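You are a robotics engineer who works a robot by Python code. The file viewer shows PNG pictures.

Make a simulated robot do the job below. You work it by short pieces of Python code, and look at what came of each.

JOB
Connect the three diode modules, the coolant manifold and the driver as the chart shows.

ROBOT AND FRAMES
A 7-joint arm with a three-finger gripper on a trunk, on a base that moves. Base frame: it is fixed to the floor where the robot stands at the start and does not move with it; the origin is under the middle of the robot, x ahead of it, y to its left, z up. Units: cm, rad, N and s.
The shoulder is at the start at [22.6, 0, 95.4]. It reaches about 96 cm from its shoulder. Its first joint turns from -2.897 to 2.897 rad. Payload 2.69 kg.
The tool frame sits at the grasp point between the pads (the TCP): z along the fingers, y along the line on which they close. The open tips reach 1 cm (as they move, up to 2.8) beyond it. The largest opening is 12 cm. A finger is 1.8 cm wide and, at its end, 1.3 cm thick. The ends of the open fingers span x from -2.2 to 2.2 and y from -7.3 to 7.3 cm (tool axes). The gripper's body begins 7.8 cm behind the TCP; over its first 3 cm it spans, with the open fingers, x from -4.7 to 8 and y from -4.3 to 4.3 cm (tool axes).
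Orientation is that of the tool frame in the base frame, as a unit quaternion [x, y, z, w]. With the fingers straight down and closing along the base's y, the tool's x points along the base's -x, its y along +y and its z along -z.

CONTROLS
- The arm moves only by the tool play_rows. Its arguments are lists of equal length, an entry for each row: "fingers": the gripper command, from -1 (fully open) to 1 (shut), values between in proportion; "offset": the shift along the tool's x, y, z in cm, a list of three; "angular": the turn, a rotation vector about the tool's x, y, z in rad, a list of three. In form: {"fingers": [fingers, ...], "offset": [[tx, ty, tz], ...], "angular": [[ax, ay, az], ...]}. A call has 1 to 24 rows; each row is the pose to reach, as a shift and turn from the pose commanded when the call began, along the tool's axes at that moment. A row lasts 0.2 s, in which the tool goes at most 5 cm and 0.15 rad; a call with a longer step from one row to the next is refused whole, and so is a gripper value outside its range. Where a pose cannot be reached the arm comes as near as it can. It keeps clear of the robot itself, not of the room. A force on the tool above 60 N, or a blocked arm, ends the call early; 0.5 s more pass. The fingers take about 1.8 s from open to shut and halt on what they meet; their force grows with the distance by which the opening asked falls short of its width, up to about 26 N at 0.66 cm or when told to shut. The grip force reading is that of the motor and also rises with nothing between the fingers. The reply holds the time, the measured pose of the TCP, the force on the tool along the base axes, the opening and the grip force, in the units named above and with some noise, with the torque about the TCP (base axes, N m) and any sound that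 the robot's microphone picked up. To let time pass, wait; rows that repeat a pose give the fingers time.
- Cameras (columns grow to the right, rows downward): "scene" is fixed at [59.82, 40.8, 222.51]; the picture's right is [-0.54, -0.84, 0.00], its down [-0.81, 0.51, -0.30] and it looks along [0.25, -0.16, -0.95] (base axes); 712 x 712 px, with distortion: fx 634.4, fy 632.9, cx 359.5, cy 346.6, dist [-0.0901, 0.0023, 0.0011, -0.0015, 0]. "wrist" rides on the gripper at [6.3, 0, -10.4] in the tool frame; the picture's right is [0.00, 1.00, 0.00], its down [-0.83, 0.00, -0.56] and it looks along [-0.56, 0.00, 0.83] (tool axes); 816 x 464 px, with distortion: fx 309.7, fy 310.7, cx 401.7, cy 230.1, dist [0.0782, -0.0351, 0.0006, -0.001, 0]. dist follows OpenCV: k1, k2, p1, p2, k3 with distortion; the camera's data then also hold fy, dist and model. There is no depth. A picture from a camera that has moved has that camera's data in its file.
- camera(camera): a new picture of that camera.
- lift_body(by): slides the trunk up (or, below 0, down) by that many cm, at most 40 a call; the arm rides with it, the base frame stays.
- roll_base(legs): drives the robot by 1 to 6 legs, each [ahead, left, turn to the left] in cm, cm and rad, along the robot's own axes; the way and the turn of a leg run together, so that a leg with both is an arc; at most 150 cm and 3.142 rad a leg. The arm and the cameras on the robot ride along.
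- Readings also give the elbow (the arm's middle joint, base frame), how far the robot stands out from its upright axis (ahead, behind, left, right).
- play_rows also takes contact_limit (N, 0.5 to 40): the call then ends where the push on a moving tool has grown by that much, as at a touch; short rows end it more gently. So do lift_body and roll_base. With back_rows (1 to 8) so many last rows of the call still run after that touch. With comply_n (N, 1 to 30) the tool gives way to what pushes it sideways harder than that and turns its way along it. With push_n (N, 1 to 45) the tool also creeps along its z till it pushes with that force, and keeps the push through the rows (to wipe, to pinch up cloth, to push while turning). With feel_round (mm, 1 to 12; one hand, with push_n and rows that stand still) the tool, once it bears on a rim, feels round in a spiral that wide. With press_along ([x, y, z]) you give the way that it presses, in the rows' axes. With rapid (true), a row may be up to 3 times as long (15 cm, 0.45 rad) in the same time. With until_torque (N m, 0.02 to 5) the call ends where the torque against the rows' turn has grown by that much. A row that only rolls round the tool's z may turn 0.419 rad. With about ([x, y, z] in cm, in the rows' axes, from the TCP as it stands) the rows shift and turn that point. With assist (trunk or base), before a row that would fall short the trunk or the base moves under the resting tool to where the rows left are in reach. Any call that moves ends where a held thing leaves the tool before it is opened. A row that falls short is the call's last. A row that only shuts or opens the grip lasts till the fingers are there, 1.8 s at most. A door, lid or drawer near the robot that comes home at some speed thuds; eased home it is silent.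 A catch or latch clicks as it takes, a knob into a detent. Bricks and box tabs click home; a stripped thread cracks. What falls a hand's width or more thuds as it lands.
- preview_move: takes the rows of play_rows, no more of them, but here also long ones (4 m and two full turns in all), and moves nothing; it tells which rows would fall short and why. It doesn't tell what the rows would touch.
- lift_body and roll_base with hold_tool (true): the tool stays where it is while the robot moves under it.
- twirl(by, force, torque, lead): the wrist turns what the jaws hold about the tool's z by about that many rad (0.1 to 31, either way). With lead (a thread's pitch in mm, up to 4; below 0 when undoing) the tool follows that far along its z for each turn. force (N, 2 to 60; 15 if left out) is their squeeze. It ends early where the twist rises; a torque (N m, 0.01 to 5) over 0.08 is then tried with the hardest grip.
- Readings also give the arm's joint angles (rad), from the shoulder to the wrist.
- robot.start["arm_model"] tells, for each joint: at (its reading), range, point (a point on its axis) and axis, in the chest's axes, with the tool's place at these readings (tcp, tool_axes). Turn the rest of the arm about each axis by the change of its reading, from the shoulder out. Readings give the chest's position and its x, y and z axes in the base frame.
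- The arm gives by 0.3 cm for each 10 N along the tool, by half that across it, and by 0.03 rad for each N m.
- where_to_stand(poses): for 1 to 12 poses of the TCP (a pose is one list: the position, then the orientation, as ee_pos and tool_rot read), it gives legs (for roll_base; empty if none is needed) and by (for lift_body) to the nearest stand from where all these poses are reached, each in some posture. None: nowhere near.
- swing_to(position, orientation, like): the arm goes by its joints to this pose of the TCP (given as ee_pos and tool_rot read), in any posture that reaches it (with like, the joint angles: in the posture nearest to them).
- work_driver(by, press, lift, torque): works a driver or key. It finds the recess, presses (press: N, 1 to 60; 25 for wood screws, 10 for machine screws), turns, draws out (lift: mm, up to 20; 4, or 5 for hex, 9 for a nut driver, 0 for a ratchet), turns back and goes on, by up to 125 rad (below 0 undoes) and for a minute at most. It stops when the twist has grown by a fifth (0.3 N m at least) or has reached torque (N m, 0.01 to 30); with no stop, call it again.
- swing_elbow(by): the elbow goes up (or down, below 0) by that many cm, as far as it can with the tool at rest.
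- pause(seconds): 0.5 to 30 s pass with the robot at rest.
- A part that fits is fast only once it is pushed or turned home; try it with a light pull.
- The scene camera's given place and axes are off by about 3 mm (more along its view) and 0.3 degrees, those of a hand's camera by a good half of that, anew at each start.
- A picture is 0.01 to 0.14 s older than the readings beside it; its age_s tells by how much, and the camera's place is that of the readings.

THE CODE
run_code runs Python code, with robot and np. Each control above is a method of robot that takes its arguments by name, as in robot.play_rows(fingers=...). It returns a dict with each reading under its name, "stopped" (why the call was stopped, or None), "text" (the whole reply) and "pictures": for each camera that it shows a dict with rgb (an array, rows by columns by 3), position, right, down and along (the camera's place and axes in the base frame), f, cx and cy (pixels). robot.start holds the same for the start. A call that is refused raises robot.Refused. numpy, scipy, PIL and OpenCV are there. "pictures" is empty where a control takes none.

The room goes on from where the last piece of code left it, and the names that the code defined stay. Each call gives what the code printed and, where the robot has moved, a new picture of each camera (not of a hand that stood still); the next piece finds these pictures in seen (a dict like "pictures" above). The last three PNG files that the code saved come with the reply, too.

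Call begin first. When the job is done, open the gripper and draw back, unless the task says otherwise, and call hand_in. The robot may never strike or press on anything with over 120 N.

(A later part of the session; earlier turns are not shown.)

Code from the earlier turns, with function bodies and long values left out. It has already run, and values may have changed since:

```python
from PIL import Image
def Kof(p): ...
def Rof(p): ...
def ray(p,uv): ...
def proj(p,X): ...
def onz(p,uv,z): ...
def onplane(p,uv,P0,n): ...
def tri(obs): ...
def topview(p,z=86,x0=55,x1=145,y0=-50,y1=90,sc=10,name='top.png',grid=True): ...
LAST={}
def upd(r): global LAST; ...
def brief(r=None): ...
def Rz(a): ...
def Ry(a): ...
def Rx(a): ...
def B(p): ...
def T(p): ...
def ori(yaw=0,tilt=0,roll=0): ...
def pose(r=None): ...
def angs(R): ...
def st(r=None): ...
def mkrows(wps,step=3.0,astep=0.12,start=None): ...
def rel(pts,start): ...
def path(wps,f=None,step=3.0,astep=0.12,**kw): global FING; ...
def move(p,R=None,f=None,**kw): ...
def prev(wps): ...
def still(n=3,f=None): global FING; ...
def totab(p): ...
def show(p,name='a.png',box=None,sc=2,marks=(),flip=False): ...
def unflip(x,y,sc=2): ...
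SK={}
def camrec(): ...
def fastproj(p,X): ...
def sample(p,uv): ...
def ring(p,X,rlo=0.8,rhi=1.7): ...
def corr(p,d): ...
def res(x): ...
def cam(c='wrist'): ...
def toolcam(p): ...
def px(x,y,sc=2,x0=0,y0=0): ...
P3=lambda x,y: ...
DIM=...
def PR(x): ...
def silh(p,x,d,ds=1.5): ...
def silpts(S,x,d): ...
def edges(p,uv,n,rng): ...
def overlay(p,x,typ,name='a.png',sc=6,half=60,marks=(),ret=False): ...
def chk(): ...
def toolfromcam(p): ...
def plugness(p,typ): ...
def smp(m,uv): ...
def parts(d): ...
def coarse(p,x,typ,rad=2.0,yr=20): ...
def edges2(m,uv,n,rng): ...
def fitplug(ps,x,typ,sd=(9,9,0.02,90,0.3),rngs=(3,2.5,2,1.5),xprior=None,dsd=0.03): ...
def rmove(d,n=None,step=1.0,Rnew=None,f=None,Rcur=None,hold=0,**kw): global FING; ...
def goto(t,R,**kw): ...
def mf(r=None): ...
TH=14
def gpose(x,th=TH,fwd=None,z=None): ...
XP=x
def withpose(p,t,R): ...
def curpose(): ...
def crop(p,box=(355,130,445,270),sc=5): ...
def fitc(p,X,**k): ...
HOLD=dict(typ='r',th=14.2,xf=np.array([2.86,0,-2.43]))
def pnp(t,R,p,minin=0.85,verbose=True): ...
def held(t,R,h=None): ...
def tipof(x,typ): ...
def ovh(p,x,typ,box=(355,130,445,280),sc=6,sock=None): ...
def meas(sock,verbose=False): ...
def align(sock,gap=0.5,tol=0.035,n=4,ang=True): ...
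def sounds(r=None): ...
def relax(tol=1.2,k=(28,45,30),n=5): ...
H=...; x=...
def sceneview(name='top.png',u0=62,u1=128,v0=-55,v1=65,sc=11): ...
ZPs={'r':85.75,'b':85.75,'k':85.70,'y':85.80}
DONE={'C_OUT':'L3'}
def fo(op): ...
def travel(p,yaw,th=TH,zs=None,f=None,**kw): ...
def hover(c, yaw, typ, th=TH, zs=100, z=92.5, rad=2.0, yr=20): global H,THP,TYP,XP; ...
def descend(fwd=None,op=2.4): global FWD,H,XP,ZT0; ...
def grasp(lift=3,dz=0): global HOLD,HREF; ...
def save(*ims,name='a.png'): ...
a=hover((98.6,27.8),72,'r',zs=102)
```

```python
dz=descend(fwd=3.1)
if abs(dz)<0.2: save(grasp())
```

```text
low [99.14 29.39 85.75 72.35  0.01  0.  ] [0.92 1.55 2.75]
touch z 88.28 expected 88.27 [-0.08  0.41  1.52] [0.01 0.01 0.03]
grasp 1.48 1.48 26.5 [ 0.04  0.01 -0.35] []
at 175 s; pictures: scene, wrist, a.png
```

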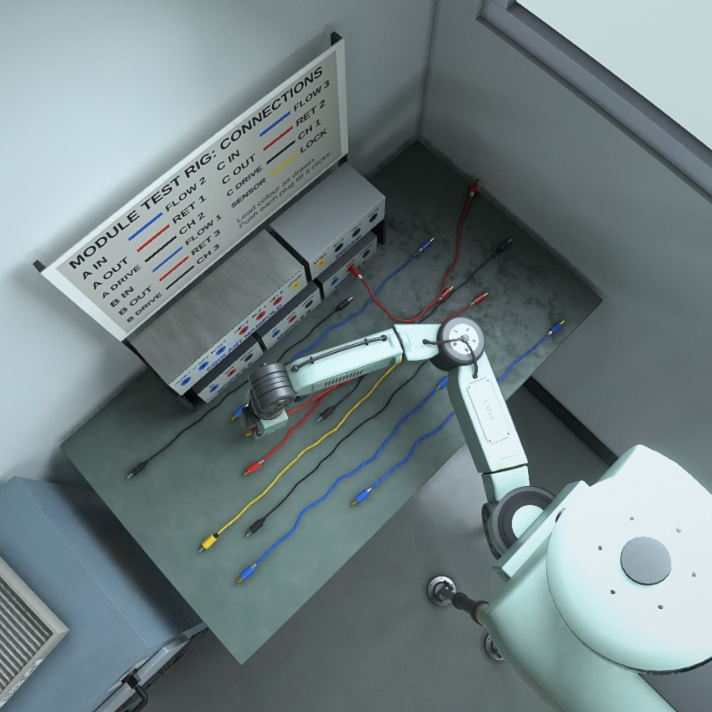

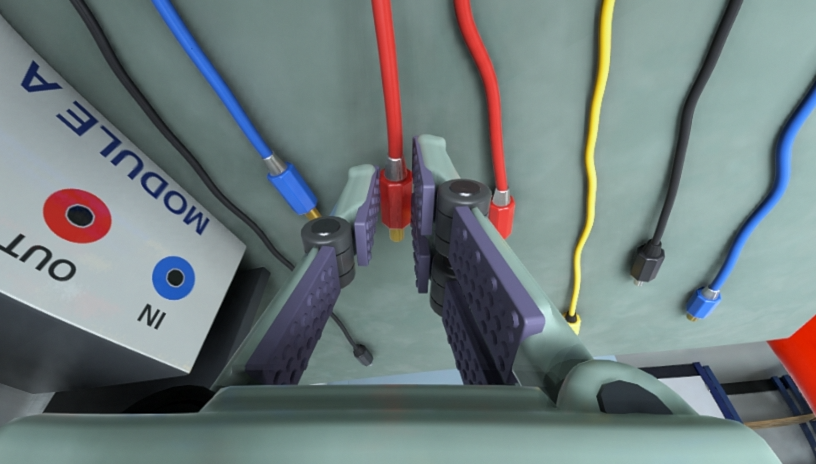

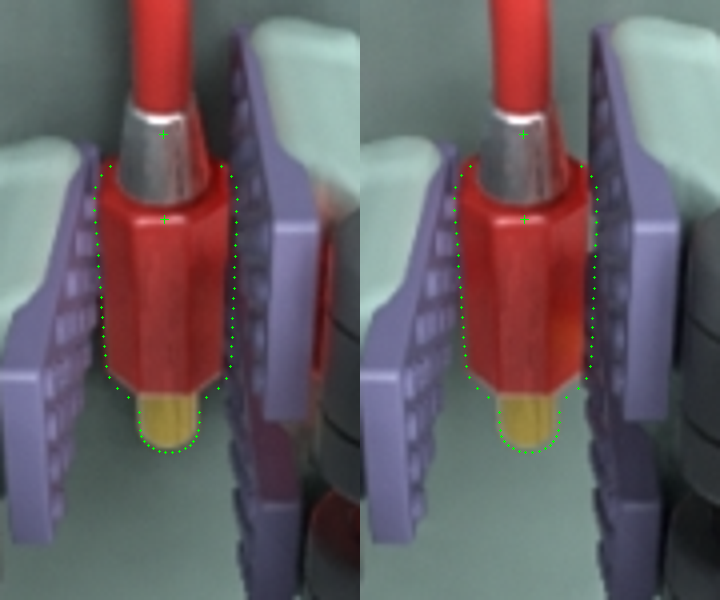

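```python
ZPs={'r':85.70,'b':85.70,'k':85.65,'y':85.75}; ZTAB=84.95
HOLD['xf'][2]=ZTAB+0.74-88.28
def grasp(lift=3,dz=0):
    global HOLD,HREF
    still(5,f=1.0); t,R,H1=curpose(); op=LAST['opening']
    HOLD=dict(typ=TYP,th=angs(R)[1]*0.5+THP*0.5,xf=np.array([FWD,-0.04,ZTAB+op/2-ZT0-dz]))
    rmove([0,0,lift],step=0.5,hold=3); t,R,HREF=curpose(); print('grasp',op,LAST['opening'],LAST['gripper_force'],mf(),sounds())
    return np.hstack([ovh(H1,held(*toolfromcam(H1)),TYP,sc=4),ovh(HREF,held(t,R),TYP,sc=4)])
def prepose(sock,gap):
    return SK[sock]-[gap+1.4,0,0]-HOLD['xf'],ori(0.17,HOLD['th'])
def carry(sock,wps,gap=2.0,limit=7,step=1.5):
    w=[((a,b,c),ori(y,HOLD['th'])) for a,b,c,y in wps]+[prepose(sock,gap)]
    path(w,step=step,astep=0.08,contact_limit=limit); stp=LAST['stopped']; still(3); print('carried',pose()[0],angs(pose()[1]),mf(),LAST['opening'],'elbow',T(LAST['elbow']))
    return not stp
def ready(sock):
    t,R,p,x,e=align(sock); return ovh(p,x,HOLD['typ'],sc=5,sock=sock)
if carry('B_OUT',[(99,25,94,68),(100,16,94,45),(102,8,93.5,15),(103,5.85,93,0)]): save(ready('B_OUT'))
```

```text
carried [105.25   5.85  92.39] [ 0.23 13.63  0.11] [ 0.17  0.26 -0.17] 1.48 elbow [ 73.46 -19.02 110.34]
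  err [-2.15 -0.05 -0.17] yaw,pitch [ 0.52 -0.38]
  err [-0.5  -0.    0.03] yaw,pitch [ 0.51 -0.39]
at 188 s; pictures: scene, wrist, a.png
```

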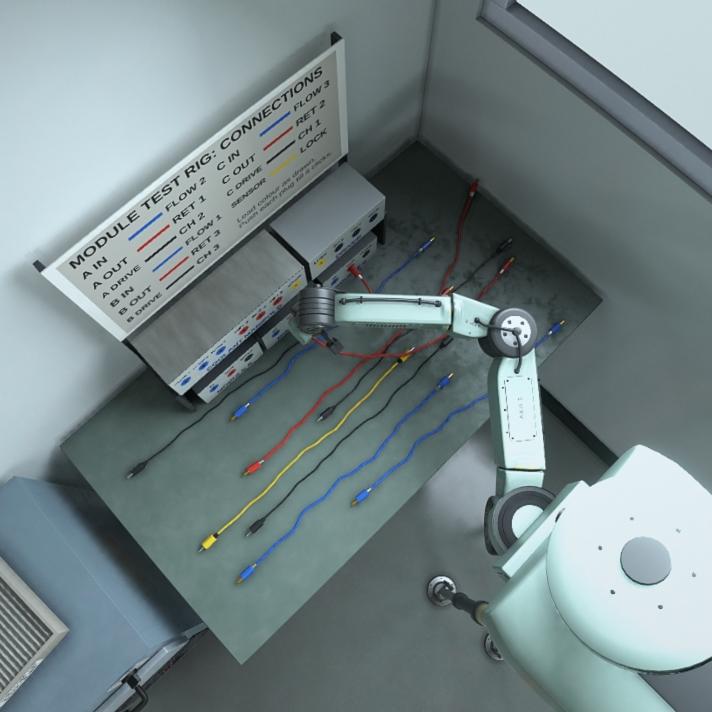

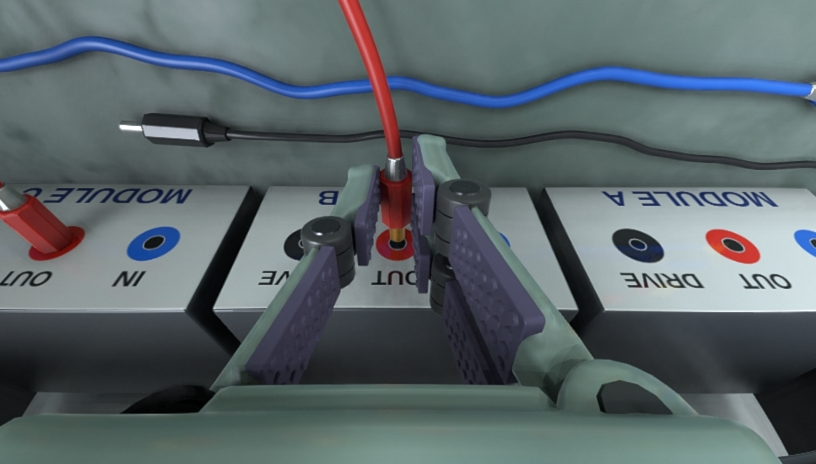

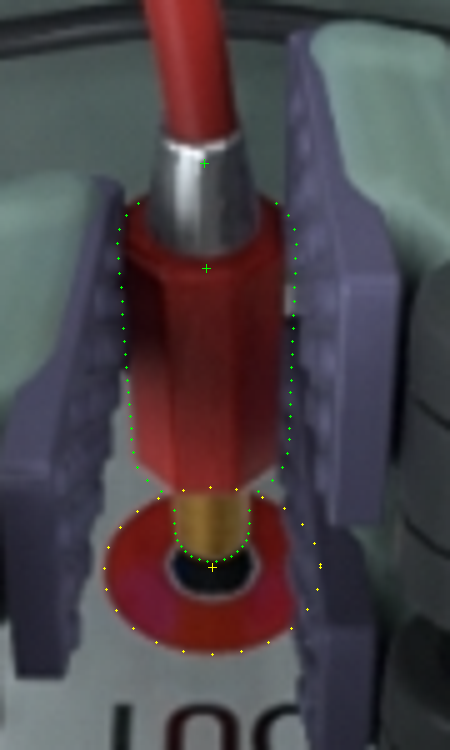

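```python
def insert(sock,fmax=24,nmax=26,verbose=True):
    still(4); F0=mf(); snapped=False; log=[]; corr_=np.zeros(3); e=meas(sock)[4]
    for i in range(nmax):
        stp=0.3 if (i==0 and e[0]<-0.4) else 0.15
        rmove(np.array([stp,0,0])+corr_,hold=4); F=mf()-F0; sd=sounds(); t,R,p,x,e=meas(sock)
        log.append(f"{e[0]:.2f}:{-F[0]:.0f}/{F[1]:.1f}/{F[2]:.1f}"+(str(sd) if sd else ''))
        if any('snap' in q or 'click' in q for q in sd): snapped=True
        elif sd: break
        corr_=np.array([0,np.clip(F[1]/50,-.06,.06) if abs(F[1])>0.8 else 0,np.clip(F[2]/35,-.06,.06) if abs(F[2])>0.8 else 0])
        if snapped and -F[0]>15: break
        if -F[0]>fmax or (e[0]<0.2 and -F[0]>9): break
    if verbose or not snapped: print(' '.join(log))
    print('INSERT',sock,'snapped' if snapped else 'NOT snapped','err',e,'T',T(LAST['wrist_torque']))
    return snapped
def release(sock,up=5,op=2.6):
    relax(); e0=meas(sock)[4]; rmove([-0.22,0,0],hold=4); F=mf(); e1=meas(sock)[4]; print('pull test',F,'depth',round(e0[0],2),'->',round(e1[0],2),sounds())
    rmove([0.2,0,0],hold=2); relax()
    still(4,f=fo(op)); sd=sounds(); t,R,p,x,e=meas(sock); x=np.r_[SK[sock],0.17,0,0]; im=ovh(p,x,HOLD['typ'],sc=4,sock=sock)
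    rmove([-0.8,0,2.5],step=0.5); sd+=sounds(); rmove([-2.5,0,up-2.5],step=1.0); print('released',sd+sounds())
    DONE[sock]=HOLD['typ']
    return im
if insert('B_OUT'):
    a=release('B_OUT'); b=hover((93.8,33.8),88,'r',zs=100); save(a,b)
```

```text
-0.23:-0/0.4/-0.4 -0.09:-0/0.6/-0.2 0.15:0/0.2/-0.2 0.24:2/0.4/0.2 0.32:4/0.0/0.0 0.42:6/-0.1/-0.0 0.59:4/0.4/-0.2 0.73:4/0.4/-0.4 0.79:7/0.7/-0.2 0.87:10/0.2/-0.2 0.90:11/-0.2/-0.1 0.97:14/-0.4/-0.5 1.02:16/-0.6/-0.8 1.35:12/-0.7/0.5['heard: snap'] 1.40:15/-0.7/-0.3
INSERT B_OUT snapped err [1.4  0.04 0.08] T [-0.04  0.37 -0.07]
pull test [ 5.79  1.94 -1.09] depth 1.4 -> 1.4 []
released []
hover [94.   35.58 85.7  81.92  0.01  0.  ] 0.6 [0.95 1.52 2.75] elbow [ 82.26  -5.32 106.85]
at 220 s; pictures: scene, wrist, a.png
```

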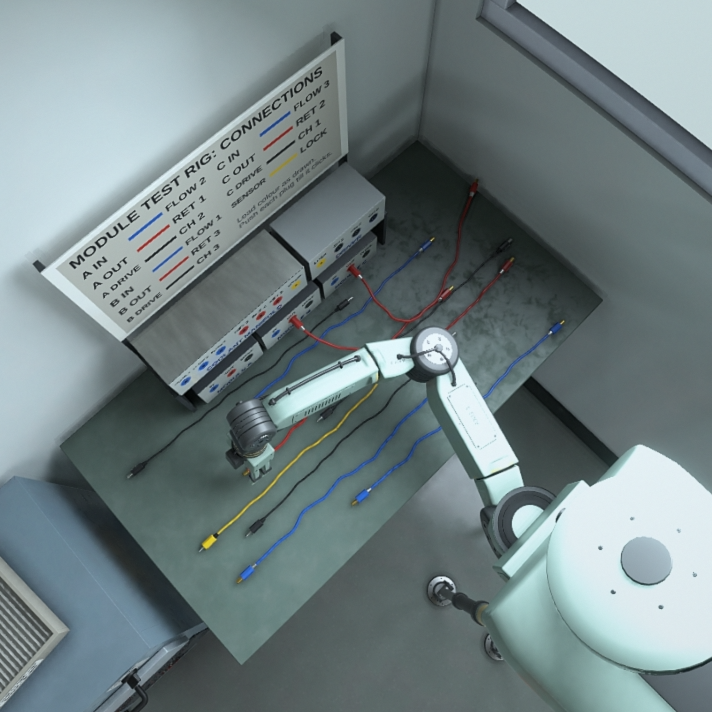

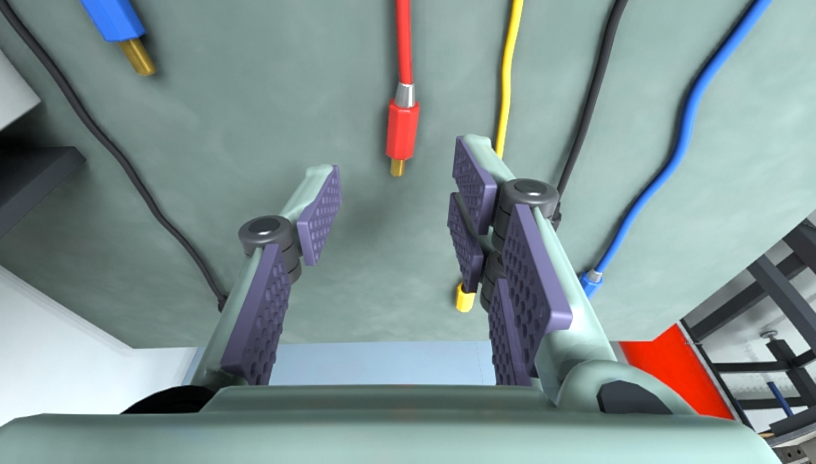

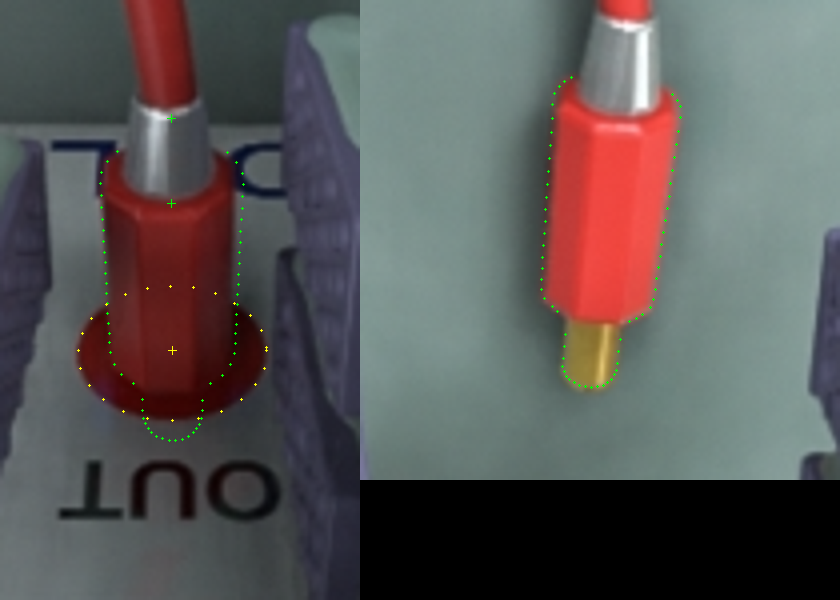

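```python
dz=descend(fwd=3.1)
if abs(dz)<0.2:
    a=grasp()
    if carry('A_OUT',[(95,32,93.5,75),(99,28,93.5,40),(102.5,24,93,5)]): save(a,ready('A_OUT'))
```

```text
low [94.02 35.5  85.7  81.94  0.01  0.  ] [0.94 1.54 2.75]
touch z 88.26 expected 88.27 [0.66 0.38 2.95] [ 0.01  0.05 -0.02]
grasp 1.46 1.46 25.9 [ 0.07 -0.4  -0.41] []
carried [105.39  23.95  92.67] [ 0.23 14.33  0.04] [-0.26 -0.24 -0.11] 1.46 elbow [ 80.8   -7.04 111.13]
  err [-1.93  0.06  0.11] yaw,pitch [0.34 0.31]
  err [-0.55  0.02  0.04] yaw,pitch [0.36 0.25]
  err [-0.48 -0.06  0.02] yaw,pitch [0.42 0.22]
  err [-0.54  0.02  0.01] yaw,pitch [0.36 0.32]
at 245 s; pictures: scene, wrist, a.png
```

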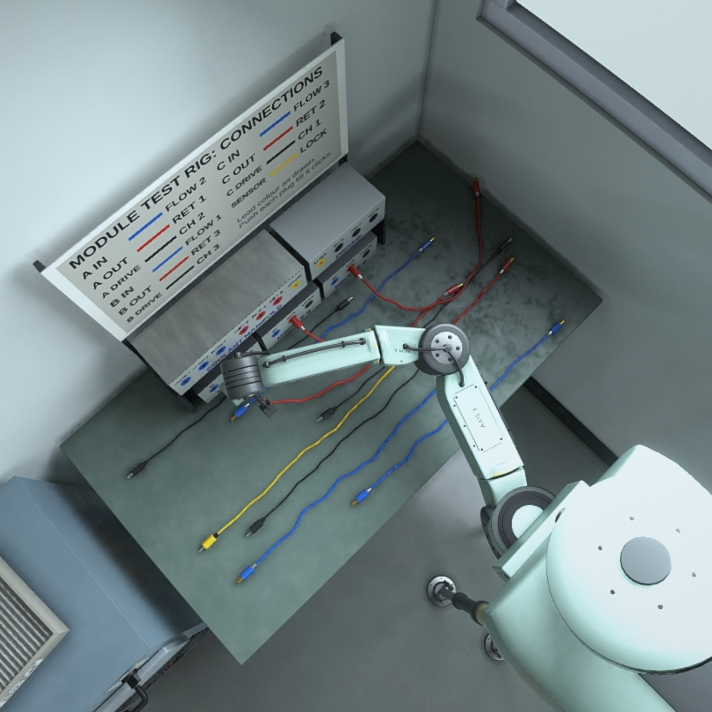

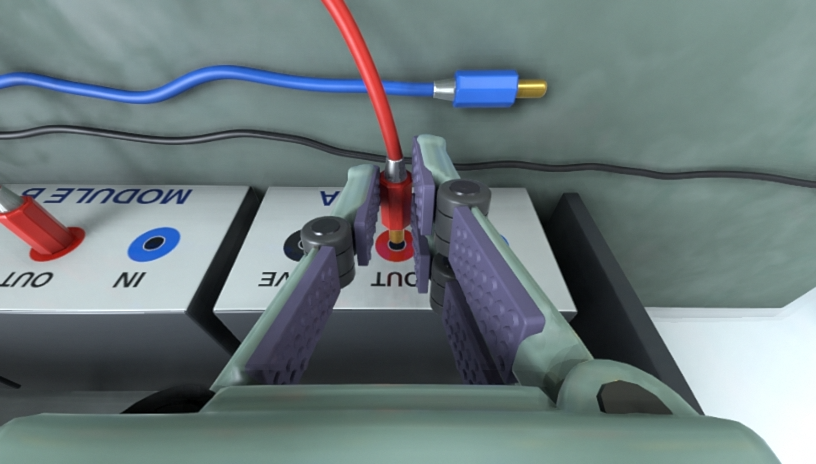

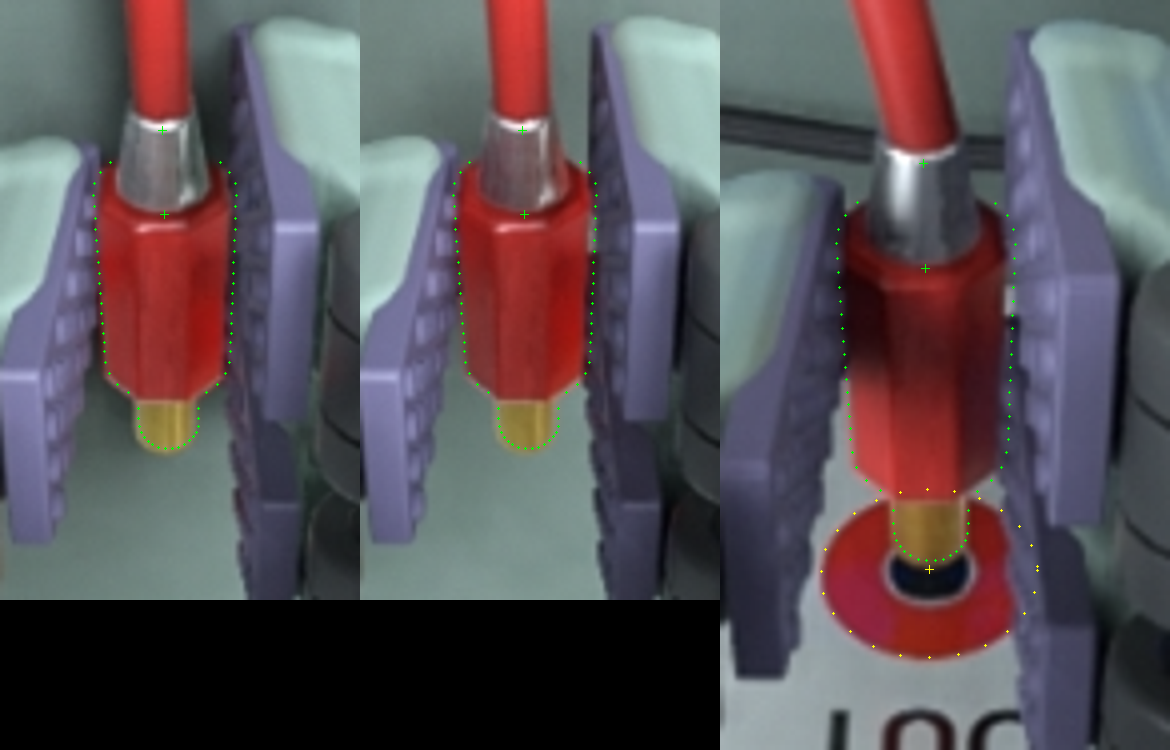

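```python
if insert('A_OUT'):
    a=release('A_OUT'); travel((92,5,112),0,10,zs=112,f=-1); still(1); W=cam(); topview(W,85.8,75,115,-50,50,13,'top.png')
```

```text
-0.24:-0/0.3/0.0 -0.08:-0/0.2/0.4 0.12:0/0.3/0.0 0.24:1/-0.2/0.8 0.27:2/-0.1/0.5 0.38:4/0.1/0.1 0.60:3/-0.3/-0.1 0.73:4/0.1/0.2 0.81:6/0.0/0.0 0.83:8/-0.7/-0.2 0.93:11/-1.6/-0.2 0.97:13/-0.9/-0.5 1.00:15/-1.8/-0.8 1.30:12/-0.6/-1.0['heard: snap'] 1.42:14/-0.9/-0.7 1.42:18/-1.9/-0.6
INSERT A_OUT snapped err [ 1.42  0.04 -0.01] T [-0.    0.43 -0.05]
pull test [7.38 1.73 0.03] depth 1.38 -> 1.4 []
released []
at 280 s; pictures: scene, wrist, top.png
```

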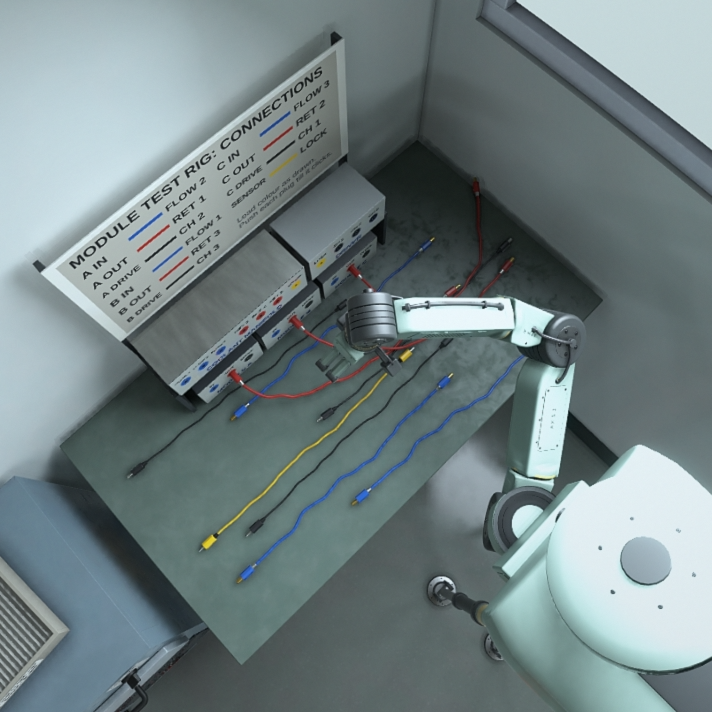

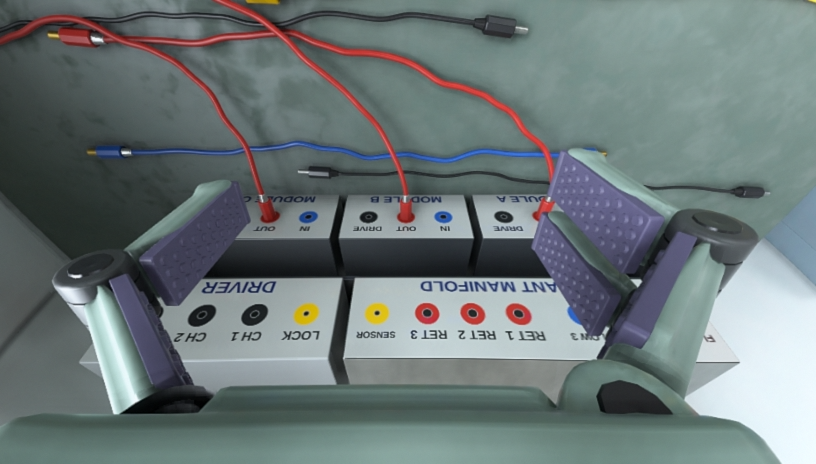

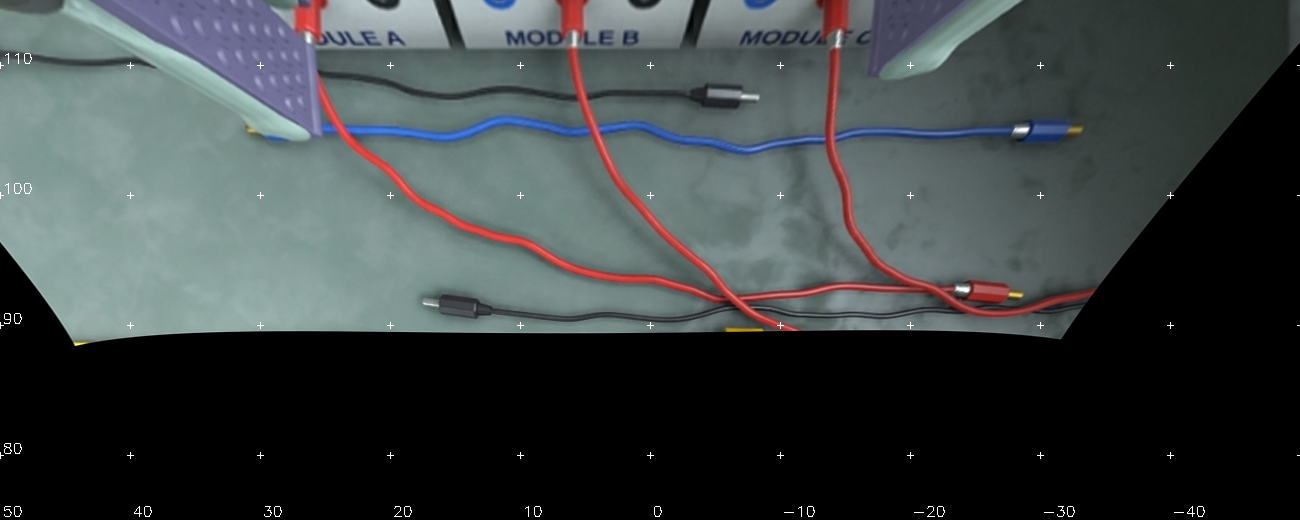

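```python
a=hover((91.5,14.7),82,'k',zs=101)
dz=descend(fwd=3.1)
if abs(dz)<0.2: save(a,grasp())
else: save(a)
```

```text
hover [91.67 16.29 85.65 82.28 -0.01  0.  ] 0.46 [0.89 1.45 2.79] elbow [ 73.33 -20.63 103.82]
low [91.58 16.2  85.65 82.37 -0.02  0.  ] [0.89 1.4  2.79]
touch z 88.21 expected 88.27 [0.48 0.45 2.24] [-0.01  0.04  0.01]
grasp 1.46 1.46 25.2 [ 0.41 -0.13 -0.3 ] []
at 297 s; pictures: scene, wrist, a.png
```

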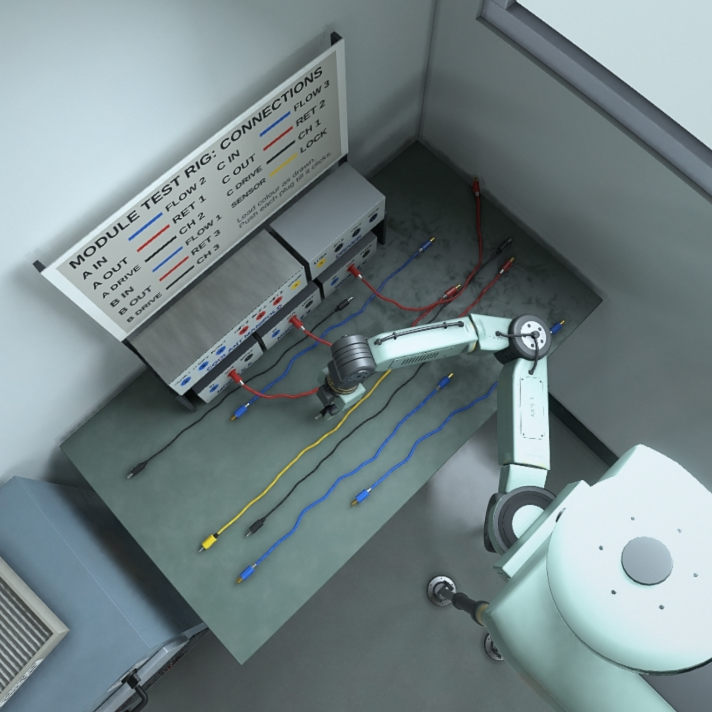

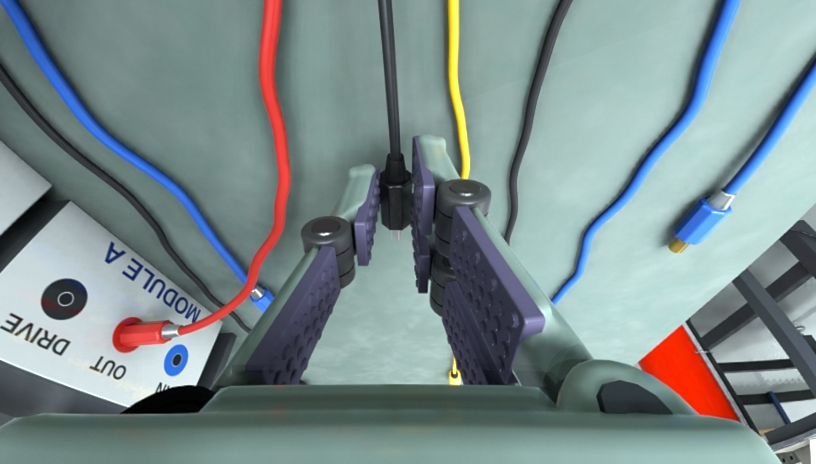

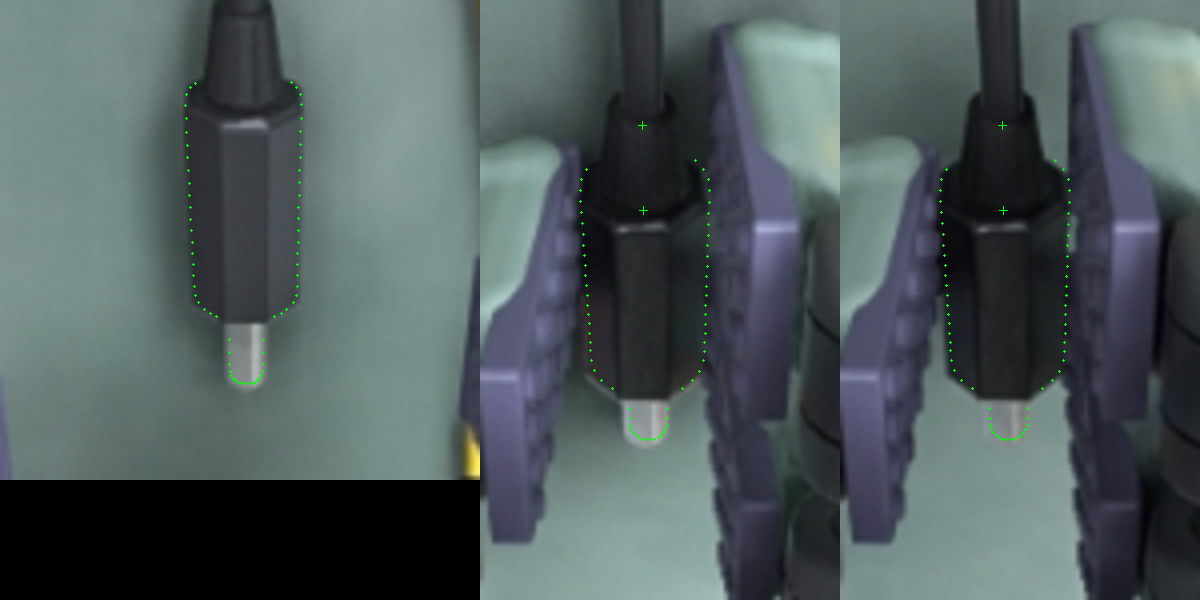

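```python
DIM['k'].update(w=1.52,L=2.75,r=0.3); ZPs['k']=85.70; HOLD['xf'][0]=3.16
if carry('A_DR',[(92,15,94,80),(96,18,95,50),(102,18.8,95,8),(104.5,18.85,94,0)],gap=1.5): save(ready('A_DR'))
```

```text
carried [105.81  18.89  92.53] [-0.27 14.17 -0.23] [0.08 0.19 0.08] 1.46 elbow [ 79.77 -10.12 111.01]
  err [-1.47  0.03 -0.02] yaw,pitch [-0.08 -0.05]
  err [-0.47 -0.01 -0.03] yaw,pitch [-0.07 -0.05]
at 307 s; pictures: scene, wrist, a.png
```

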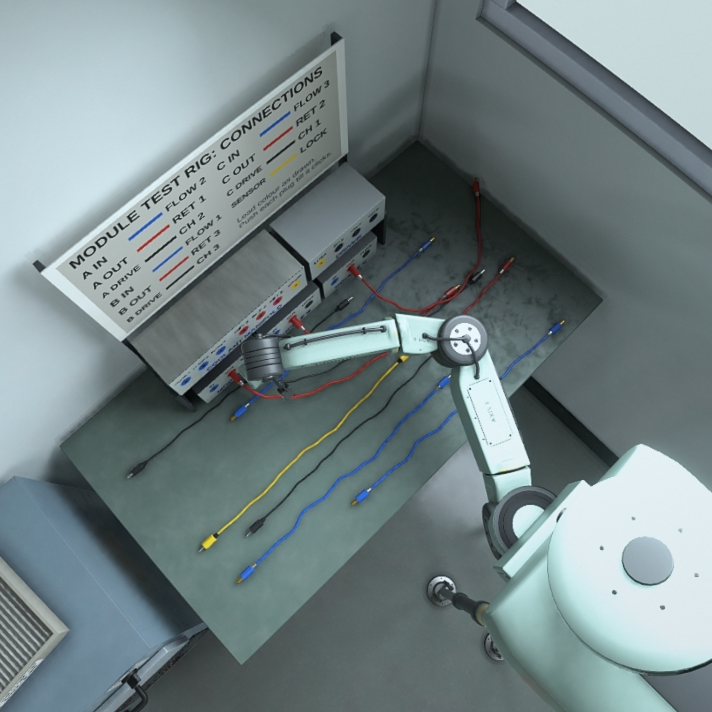

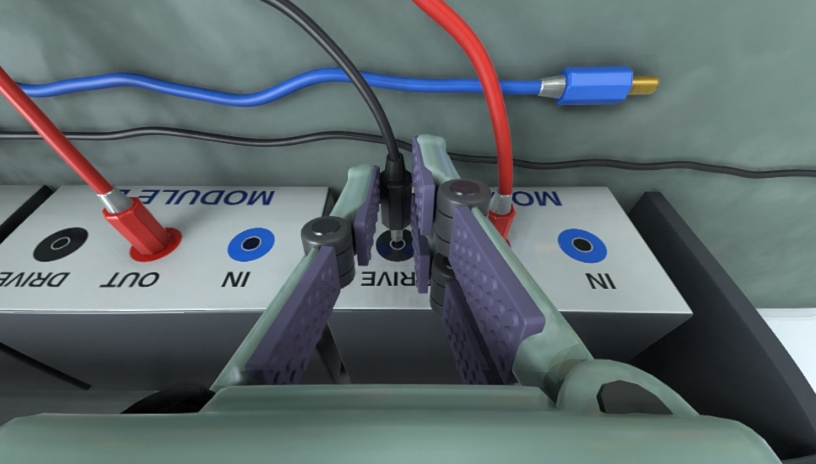

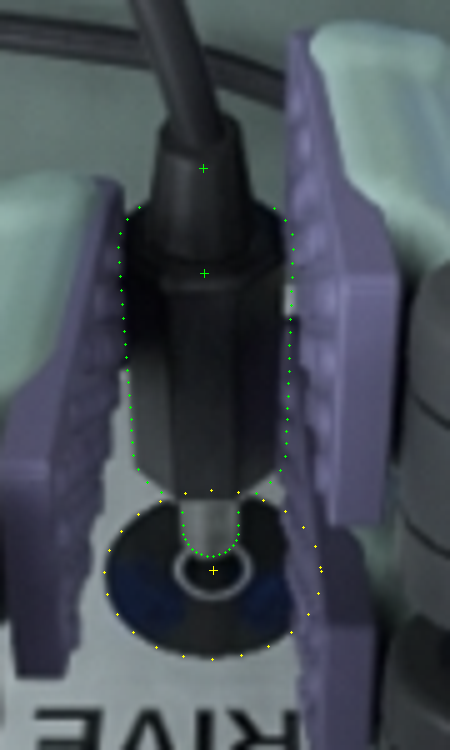

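```python
def park():
    travel((80,38,108),45,10,zs=108,f=-0.5); still(1)
if insert('A_DR'):
    a=release('A_DR'); travel((88,-15,108),0,0,zs=108,f=-1); still(1); W=cam(); topview(W,85.8,70,115,-55,25,15,'top.png')
```

```text
-0.19:0/-0.2/-0.5 -0.05:-0/-0.3/-0.4 0.15:0/0.4/0.2 0.26:2/0.4/-0.4 0.38:3/1.1/-0.4 0.53:4/0.7/0.3 0.70:3/0.3/0.3 0.75:3/-0.4/-0.0 0.83:6/-0.7/-0.3 0.90:8/0.3/-0.7 0.97:10/-0.6/-0.1 1.03:12/0.1/-0.5 1.36:9/0.9/-1.2['heard: snap'] 1.42:12/-0.6/0.7 1.42:17/-1.8/0.6
INSERT A_DR snapped err [ 1.42  0.02 -0.  ] T [-0.06  0.34  0.  ]
pull test [ 5.42  2.19 -0.41] depth 1.42 -> 1.42 []
released []
at 339 s; pictures: scene, wrist, top.png
```

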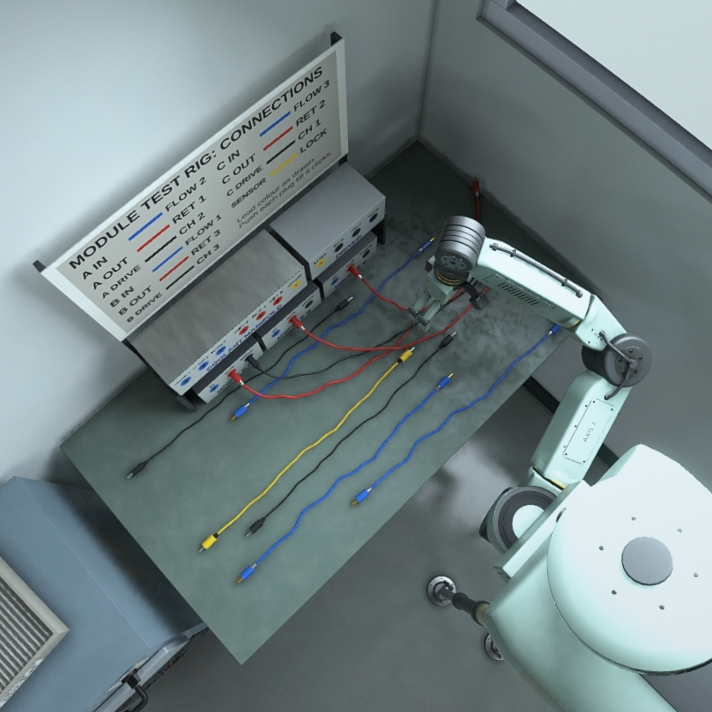

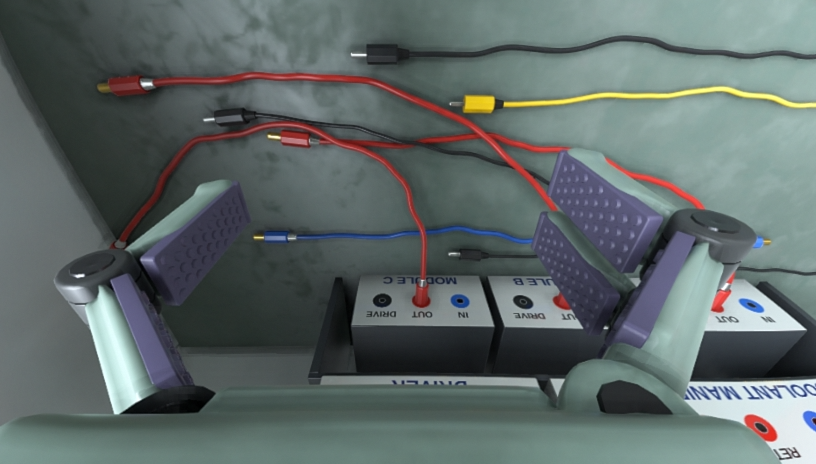

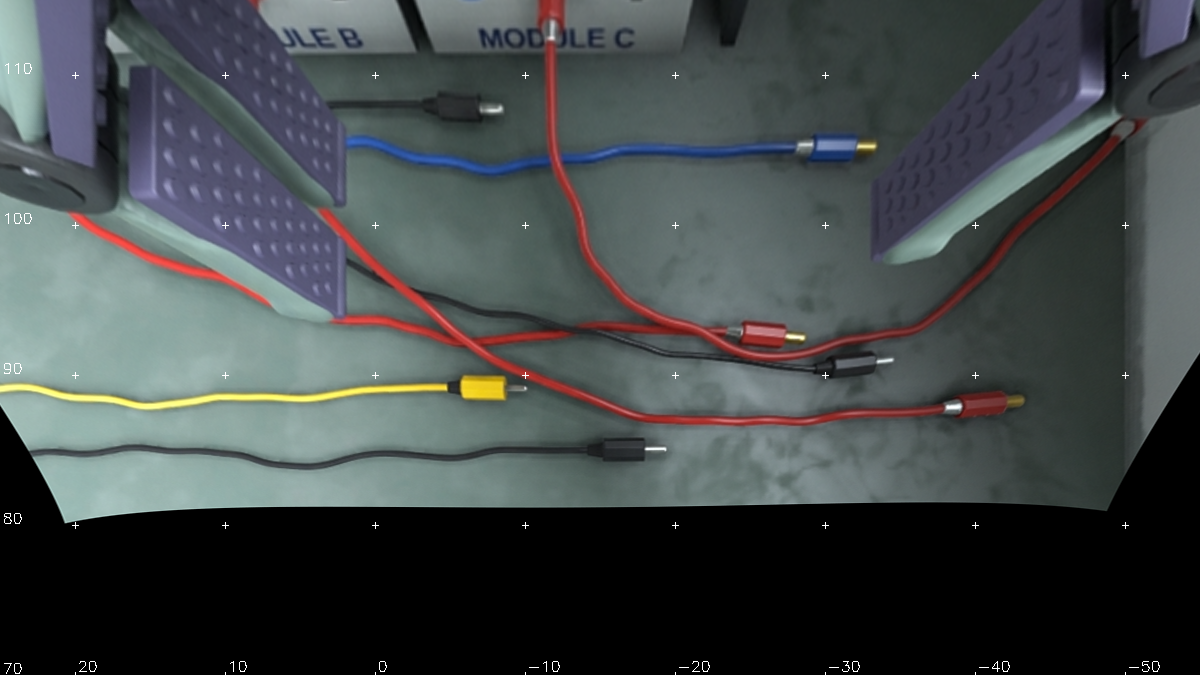

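```python
a=hover((78.5,-8.95),-89,'b',zs=101)
dz=descend(fwd=3.1)
if abs(dz)<0.2: save(a,grasp())
else: save(a)
```

```text
hover [ 78.41 -10.51  85.7  -90.17  -0.     0.  ] 0.59 [0.92 1.52 2.74] elbow [ 53.34 -28.85 113.33]
low [ 78.37 -10.56  85.7  -90.18  -0.02   0.  ] [0.88 1.53 2.74]
touch z 88.27 expected 88.27 [ 0.11 -0.87  2.15] [ 0.02 -0.05 -0.03]
grasp 1.6 1.6 26.0 [ 0.12 -0.08 -0.1 ] []
at 356 s; pictures: scene, wrist, a.png
```

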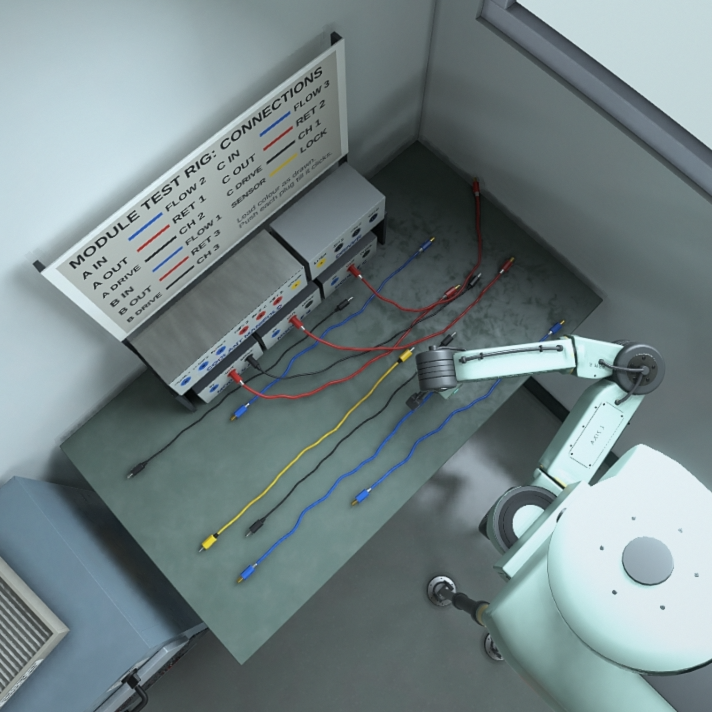

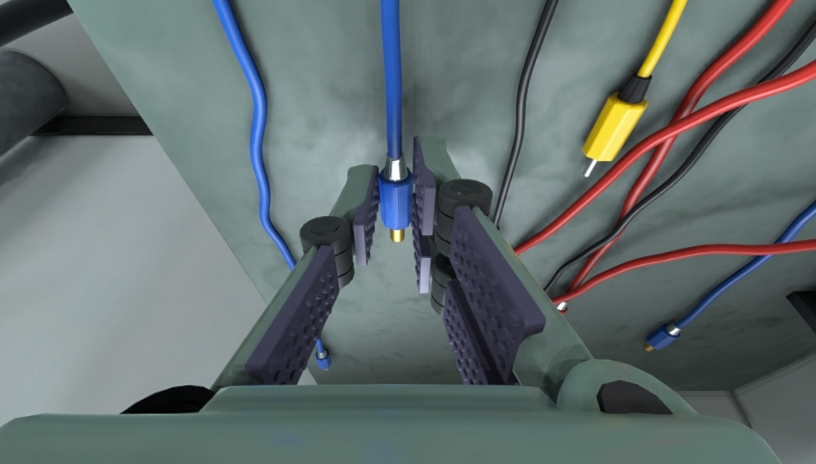

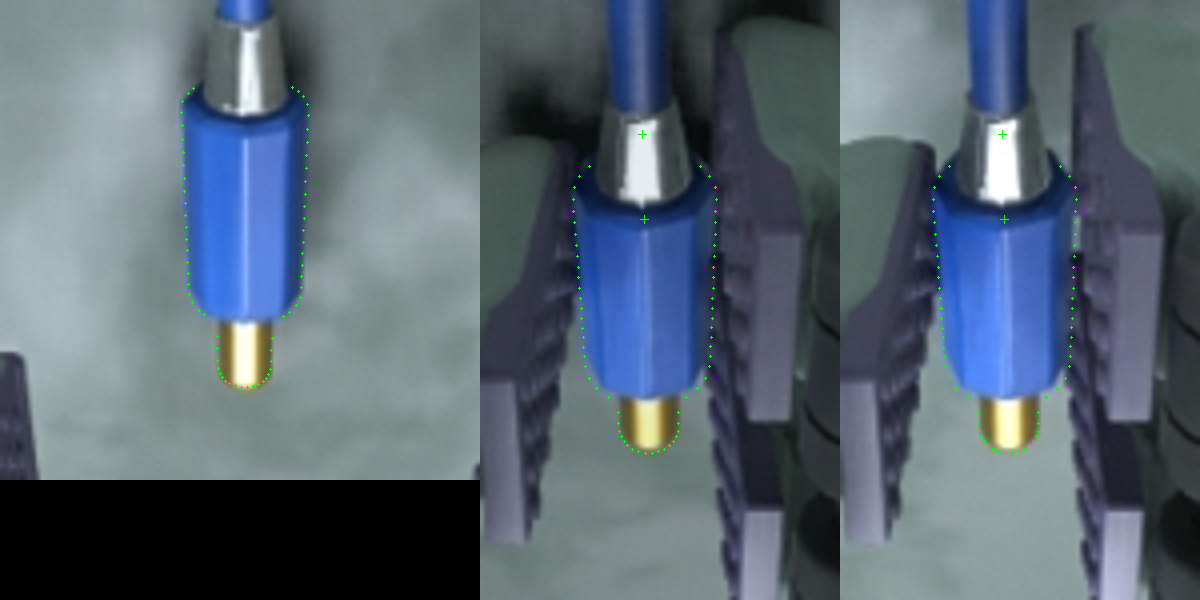

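```python
HOLD['xf'][0]=3.05
if carry('B_IN',[(80,-7.5,95,-88),(92,-3,96,-60),(100,5,96,-25),(104.5,10.85,95,0)],gap=1.5):
    a=ready('B_IN')
    ok=insert('B_IN')
    if ok: b=release('B_IN'); save(a,b); prev([((95,0,102),ori(-30,14)),((75,-30,102),ori(-90,14)),((69.4,-35,88.3),ori(-93,14))])
    else: save(a)
```

```text
carried [106.12  11.13  92.38] [ 0.16 13.57 -0.46] [ 0.05 -0.05 -0.28] 1.6 elbow [ 76.79 -15.74 108.83]
  err [-1.49  0.19 -0.08] yaw,pitch [ 0.35 -0.37]
  err [-0.47 -0.02 -0.06] yaw,pitch [ 0.38 -0.35]
  err [-0.47 -0.03  0.04] yaw,pitch [ 0.36 -0.38]
  err [-0.54  0.04  0.03] yaw,pitch [ 0.36 -0.35]
-0.19:0/-0.1/0.0 -0.04:-0/0.4/0.8 0.10:0/-0.2/0.3 0.23:0/0.8/1.1 0.35:2/-0.4/-0.3 0.43:4/0.1/0.0 0.50:6/-1.3/0.1 0.79:3/-0.1/-0.6 0.84:5/0.4/0.1 0.91:8/-0.8/-0.2 0.96:11/0.3/-0.4 1.02:14/0.4/-0.1 1.08:16/-0.8/-0.3 1.37:13/-0.2/-0.5['heard: snap'] 1.43:15/0.1/-0.4 1.43:19/-0.3/-0.5
INSERT B_IN snapped err [1.43 0.01 0.02] T [-0.03  0.46  0.05]
pull test [ 6.1   1.52 -0.39] depth 1.44 -> 1.43 []
released []
every row is in reach
at 406 s; pictures: scene, wrist, a.png
```

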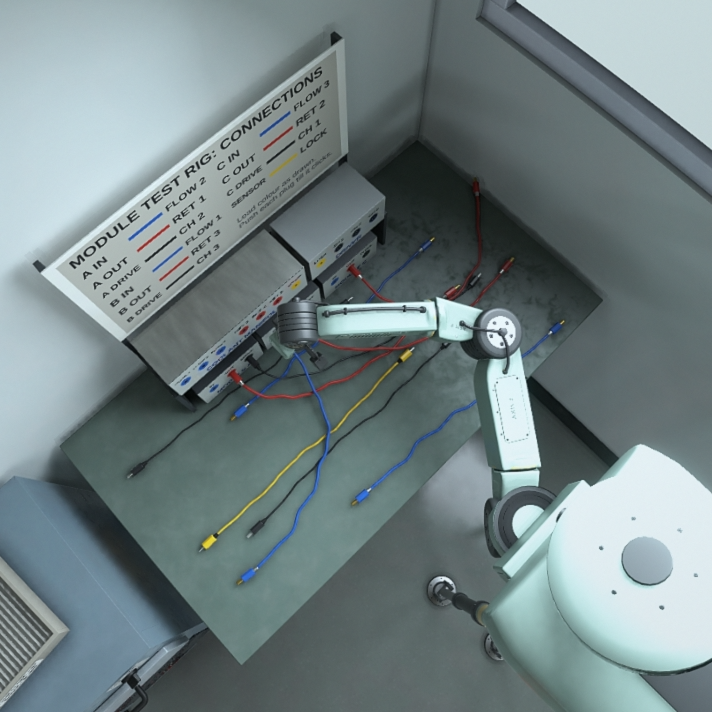

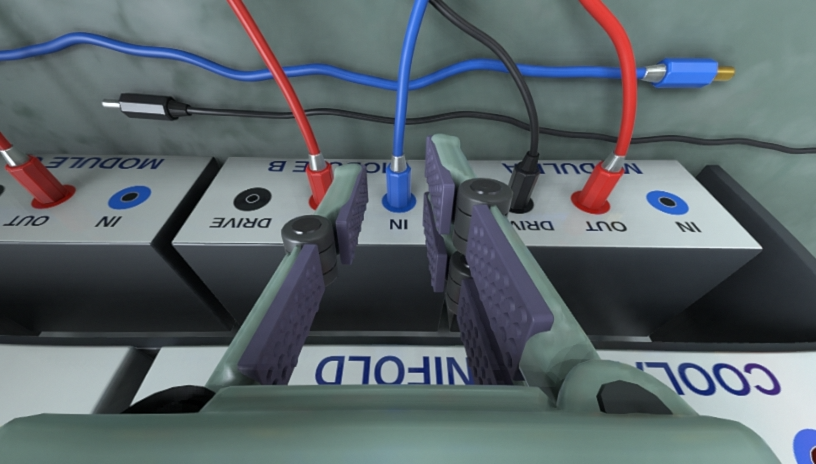

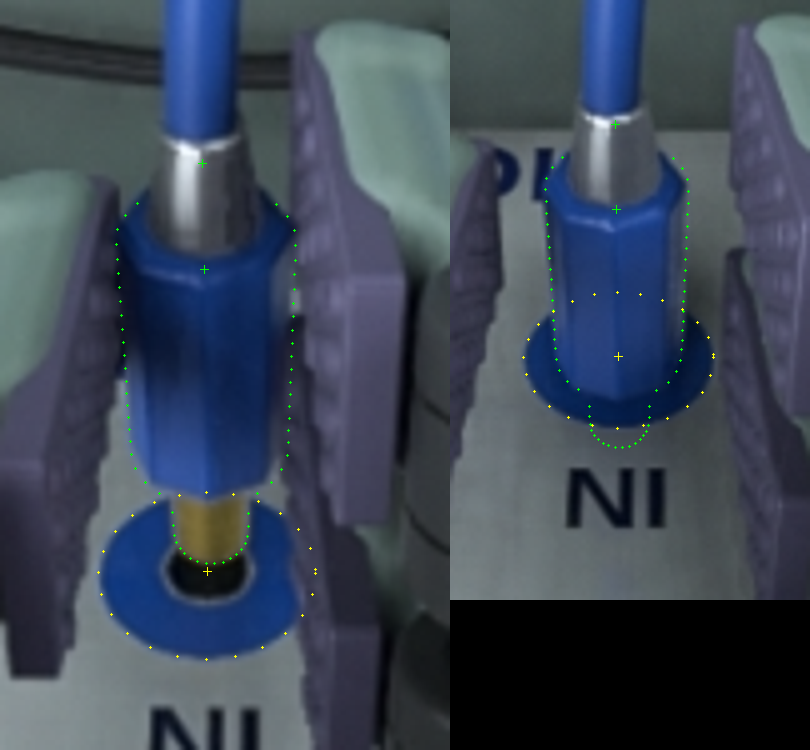

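```python
a=hover((69.3,-37.0),-93,'b',zs=100)
dz=descend(fwd=3.1)
if abs(dz)<0.2: save(a,grasp())
else: save(a)
st()
```

```text
hover [ 69.12 -38.39  85.7  -94.17  -0.02   0.  ] 0.59 [0.93 1.55 2.74] elbow [ 34.34 -26.95 110.25]
low [ 69.1  -38.51  85.7  -93.96  -0.04   0.  ] [0.91 1.54 2.74]
touch z 88.2 expected 88.27 [ 0.05 -0.45  2.85] [ 0.04 -0.07  0.02]
grasp 1.56 1.56 26.6 [-0.01  0.21 -0.28] []
t 425.2 uvz [ 69.31 -35.38  91.3 ] yaw,tilt,roll [-94.02  14.16   0.06] F [-0.16 -0.78 -0.4 ] open 1.56 gf 26.6 
   j [2.086, 1.761, -1.349, 2.068, 1.599, -1.691, 1.639] elb [ 33.82 -27.03 109.61] stop: None
   >> ['mean force: [-0.05, 0.2, -0.28]', "joints allow a turn about the tool's z of: [1.222, -4.538]"]
at 425 s; pictures: scene, wrist, a.png
```

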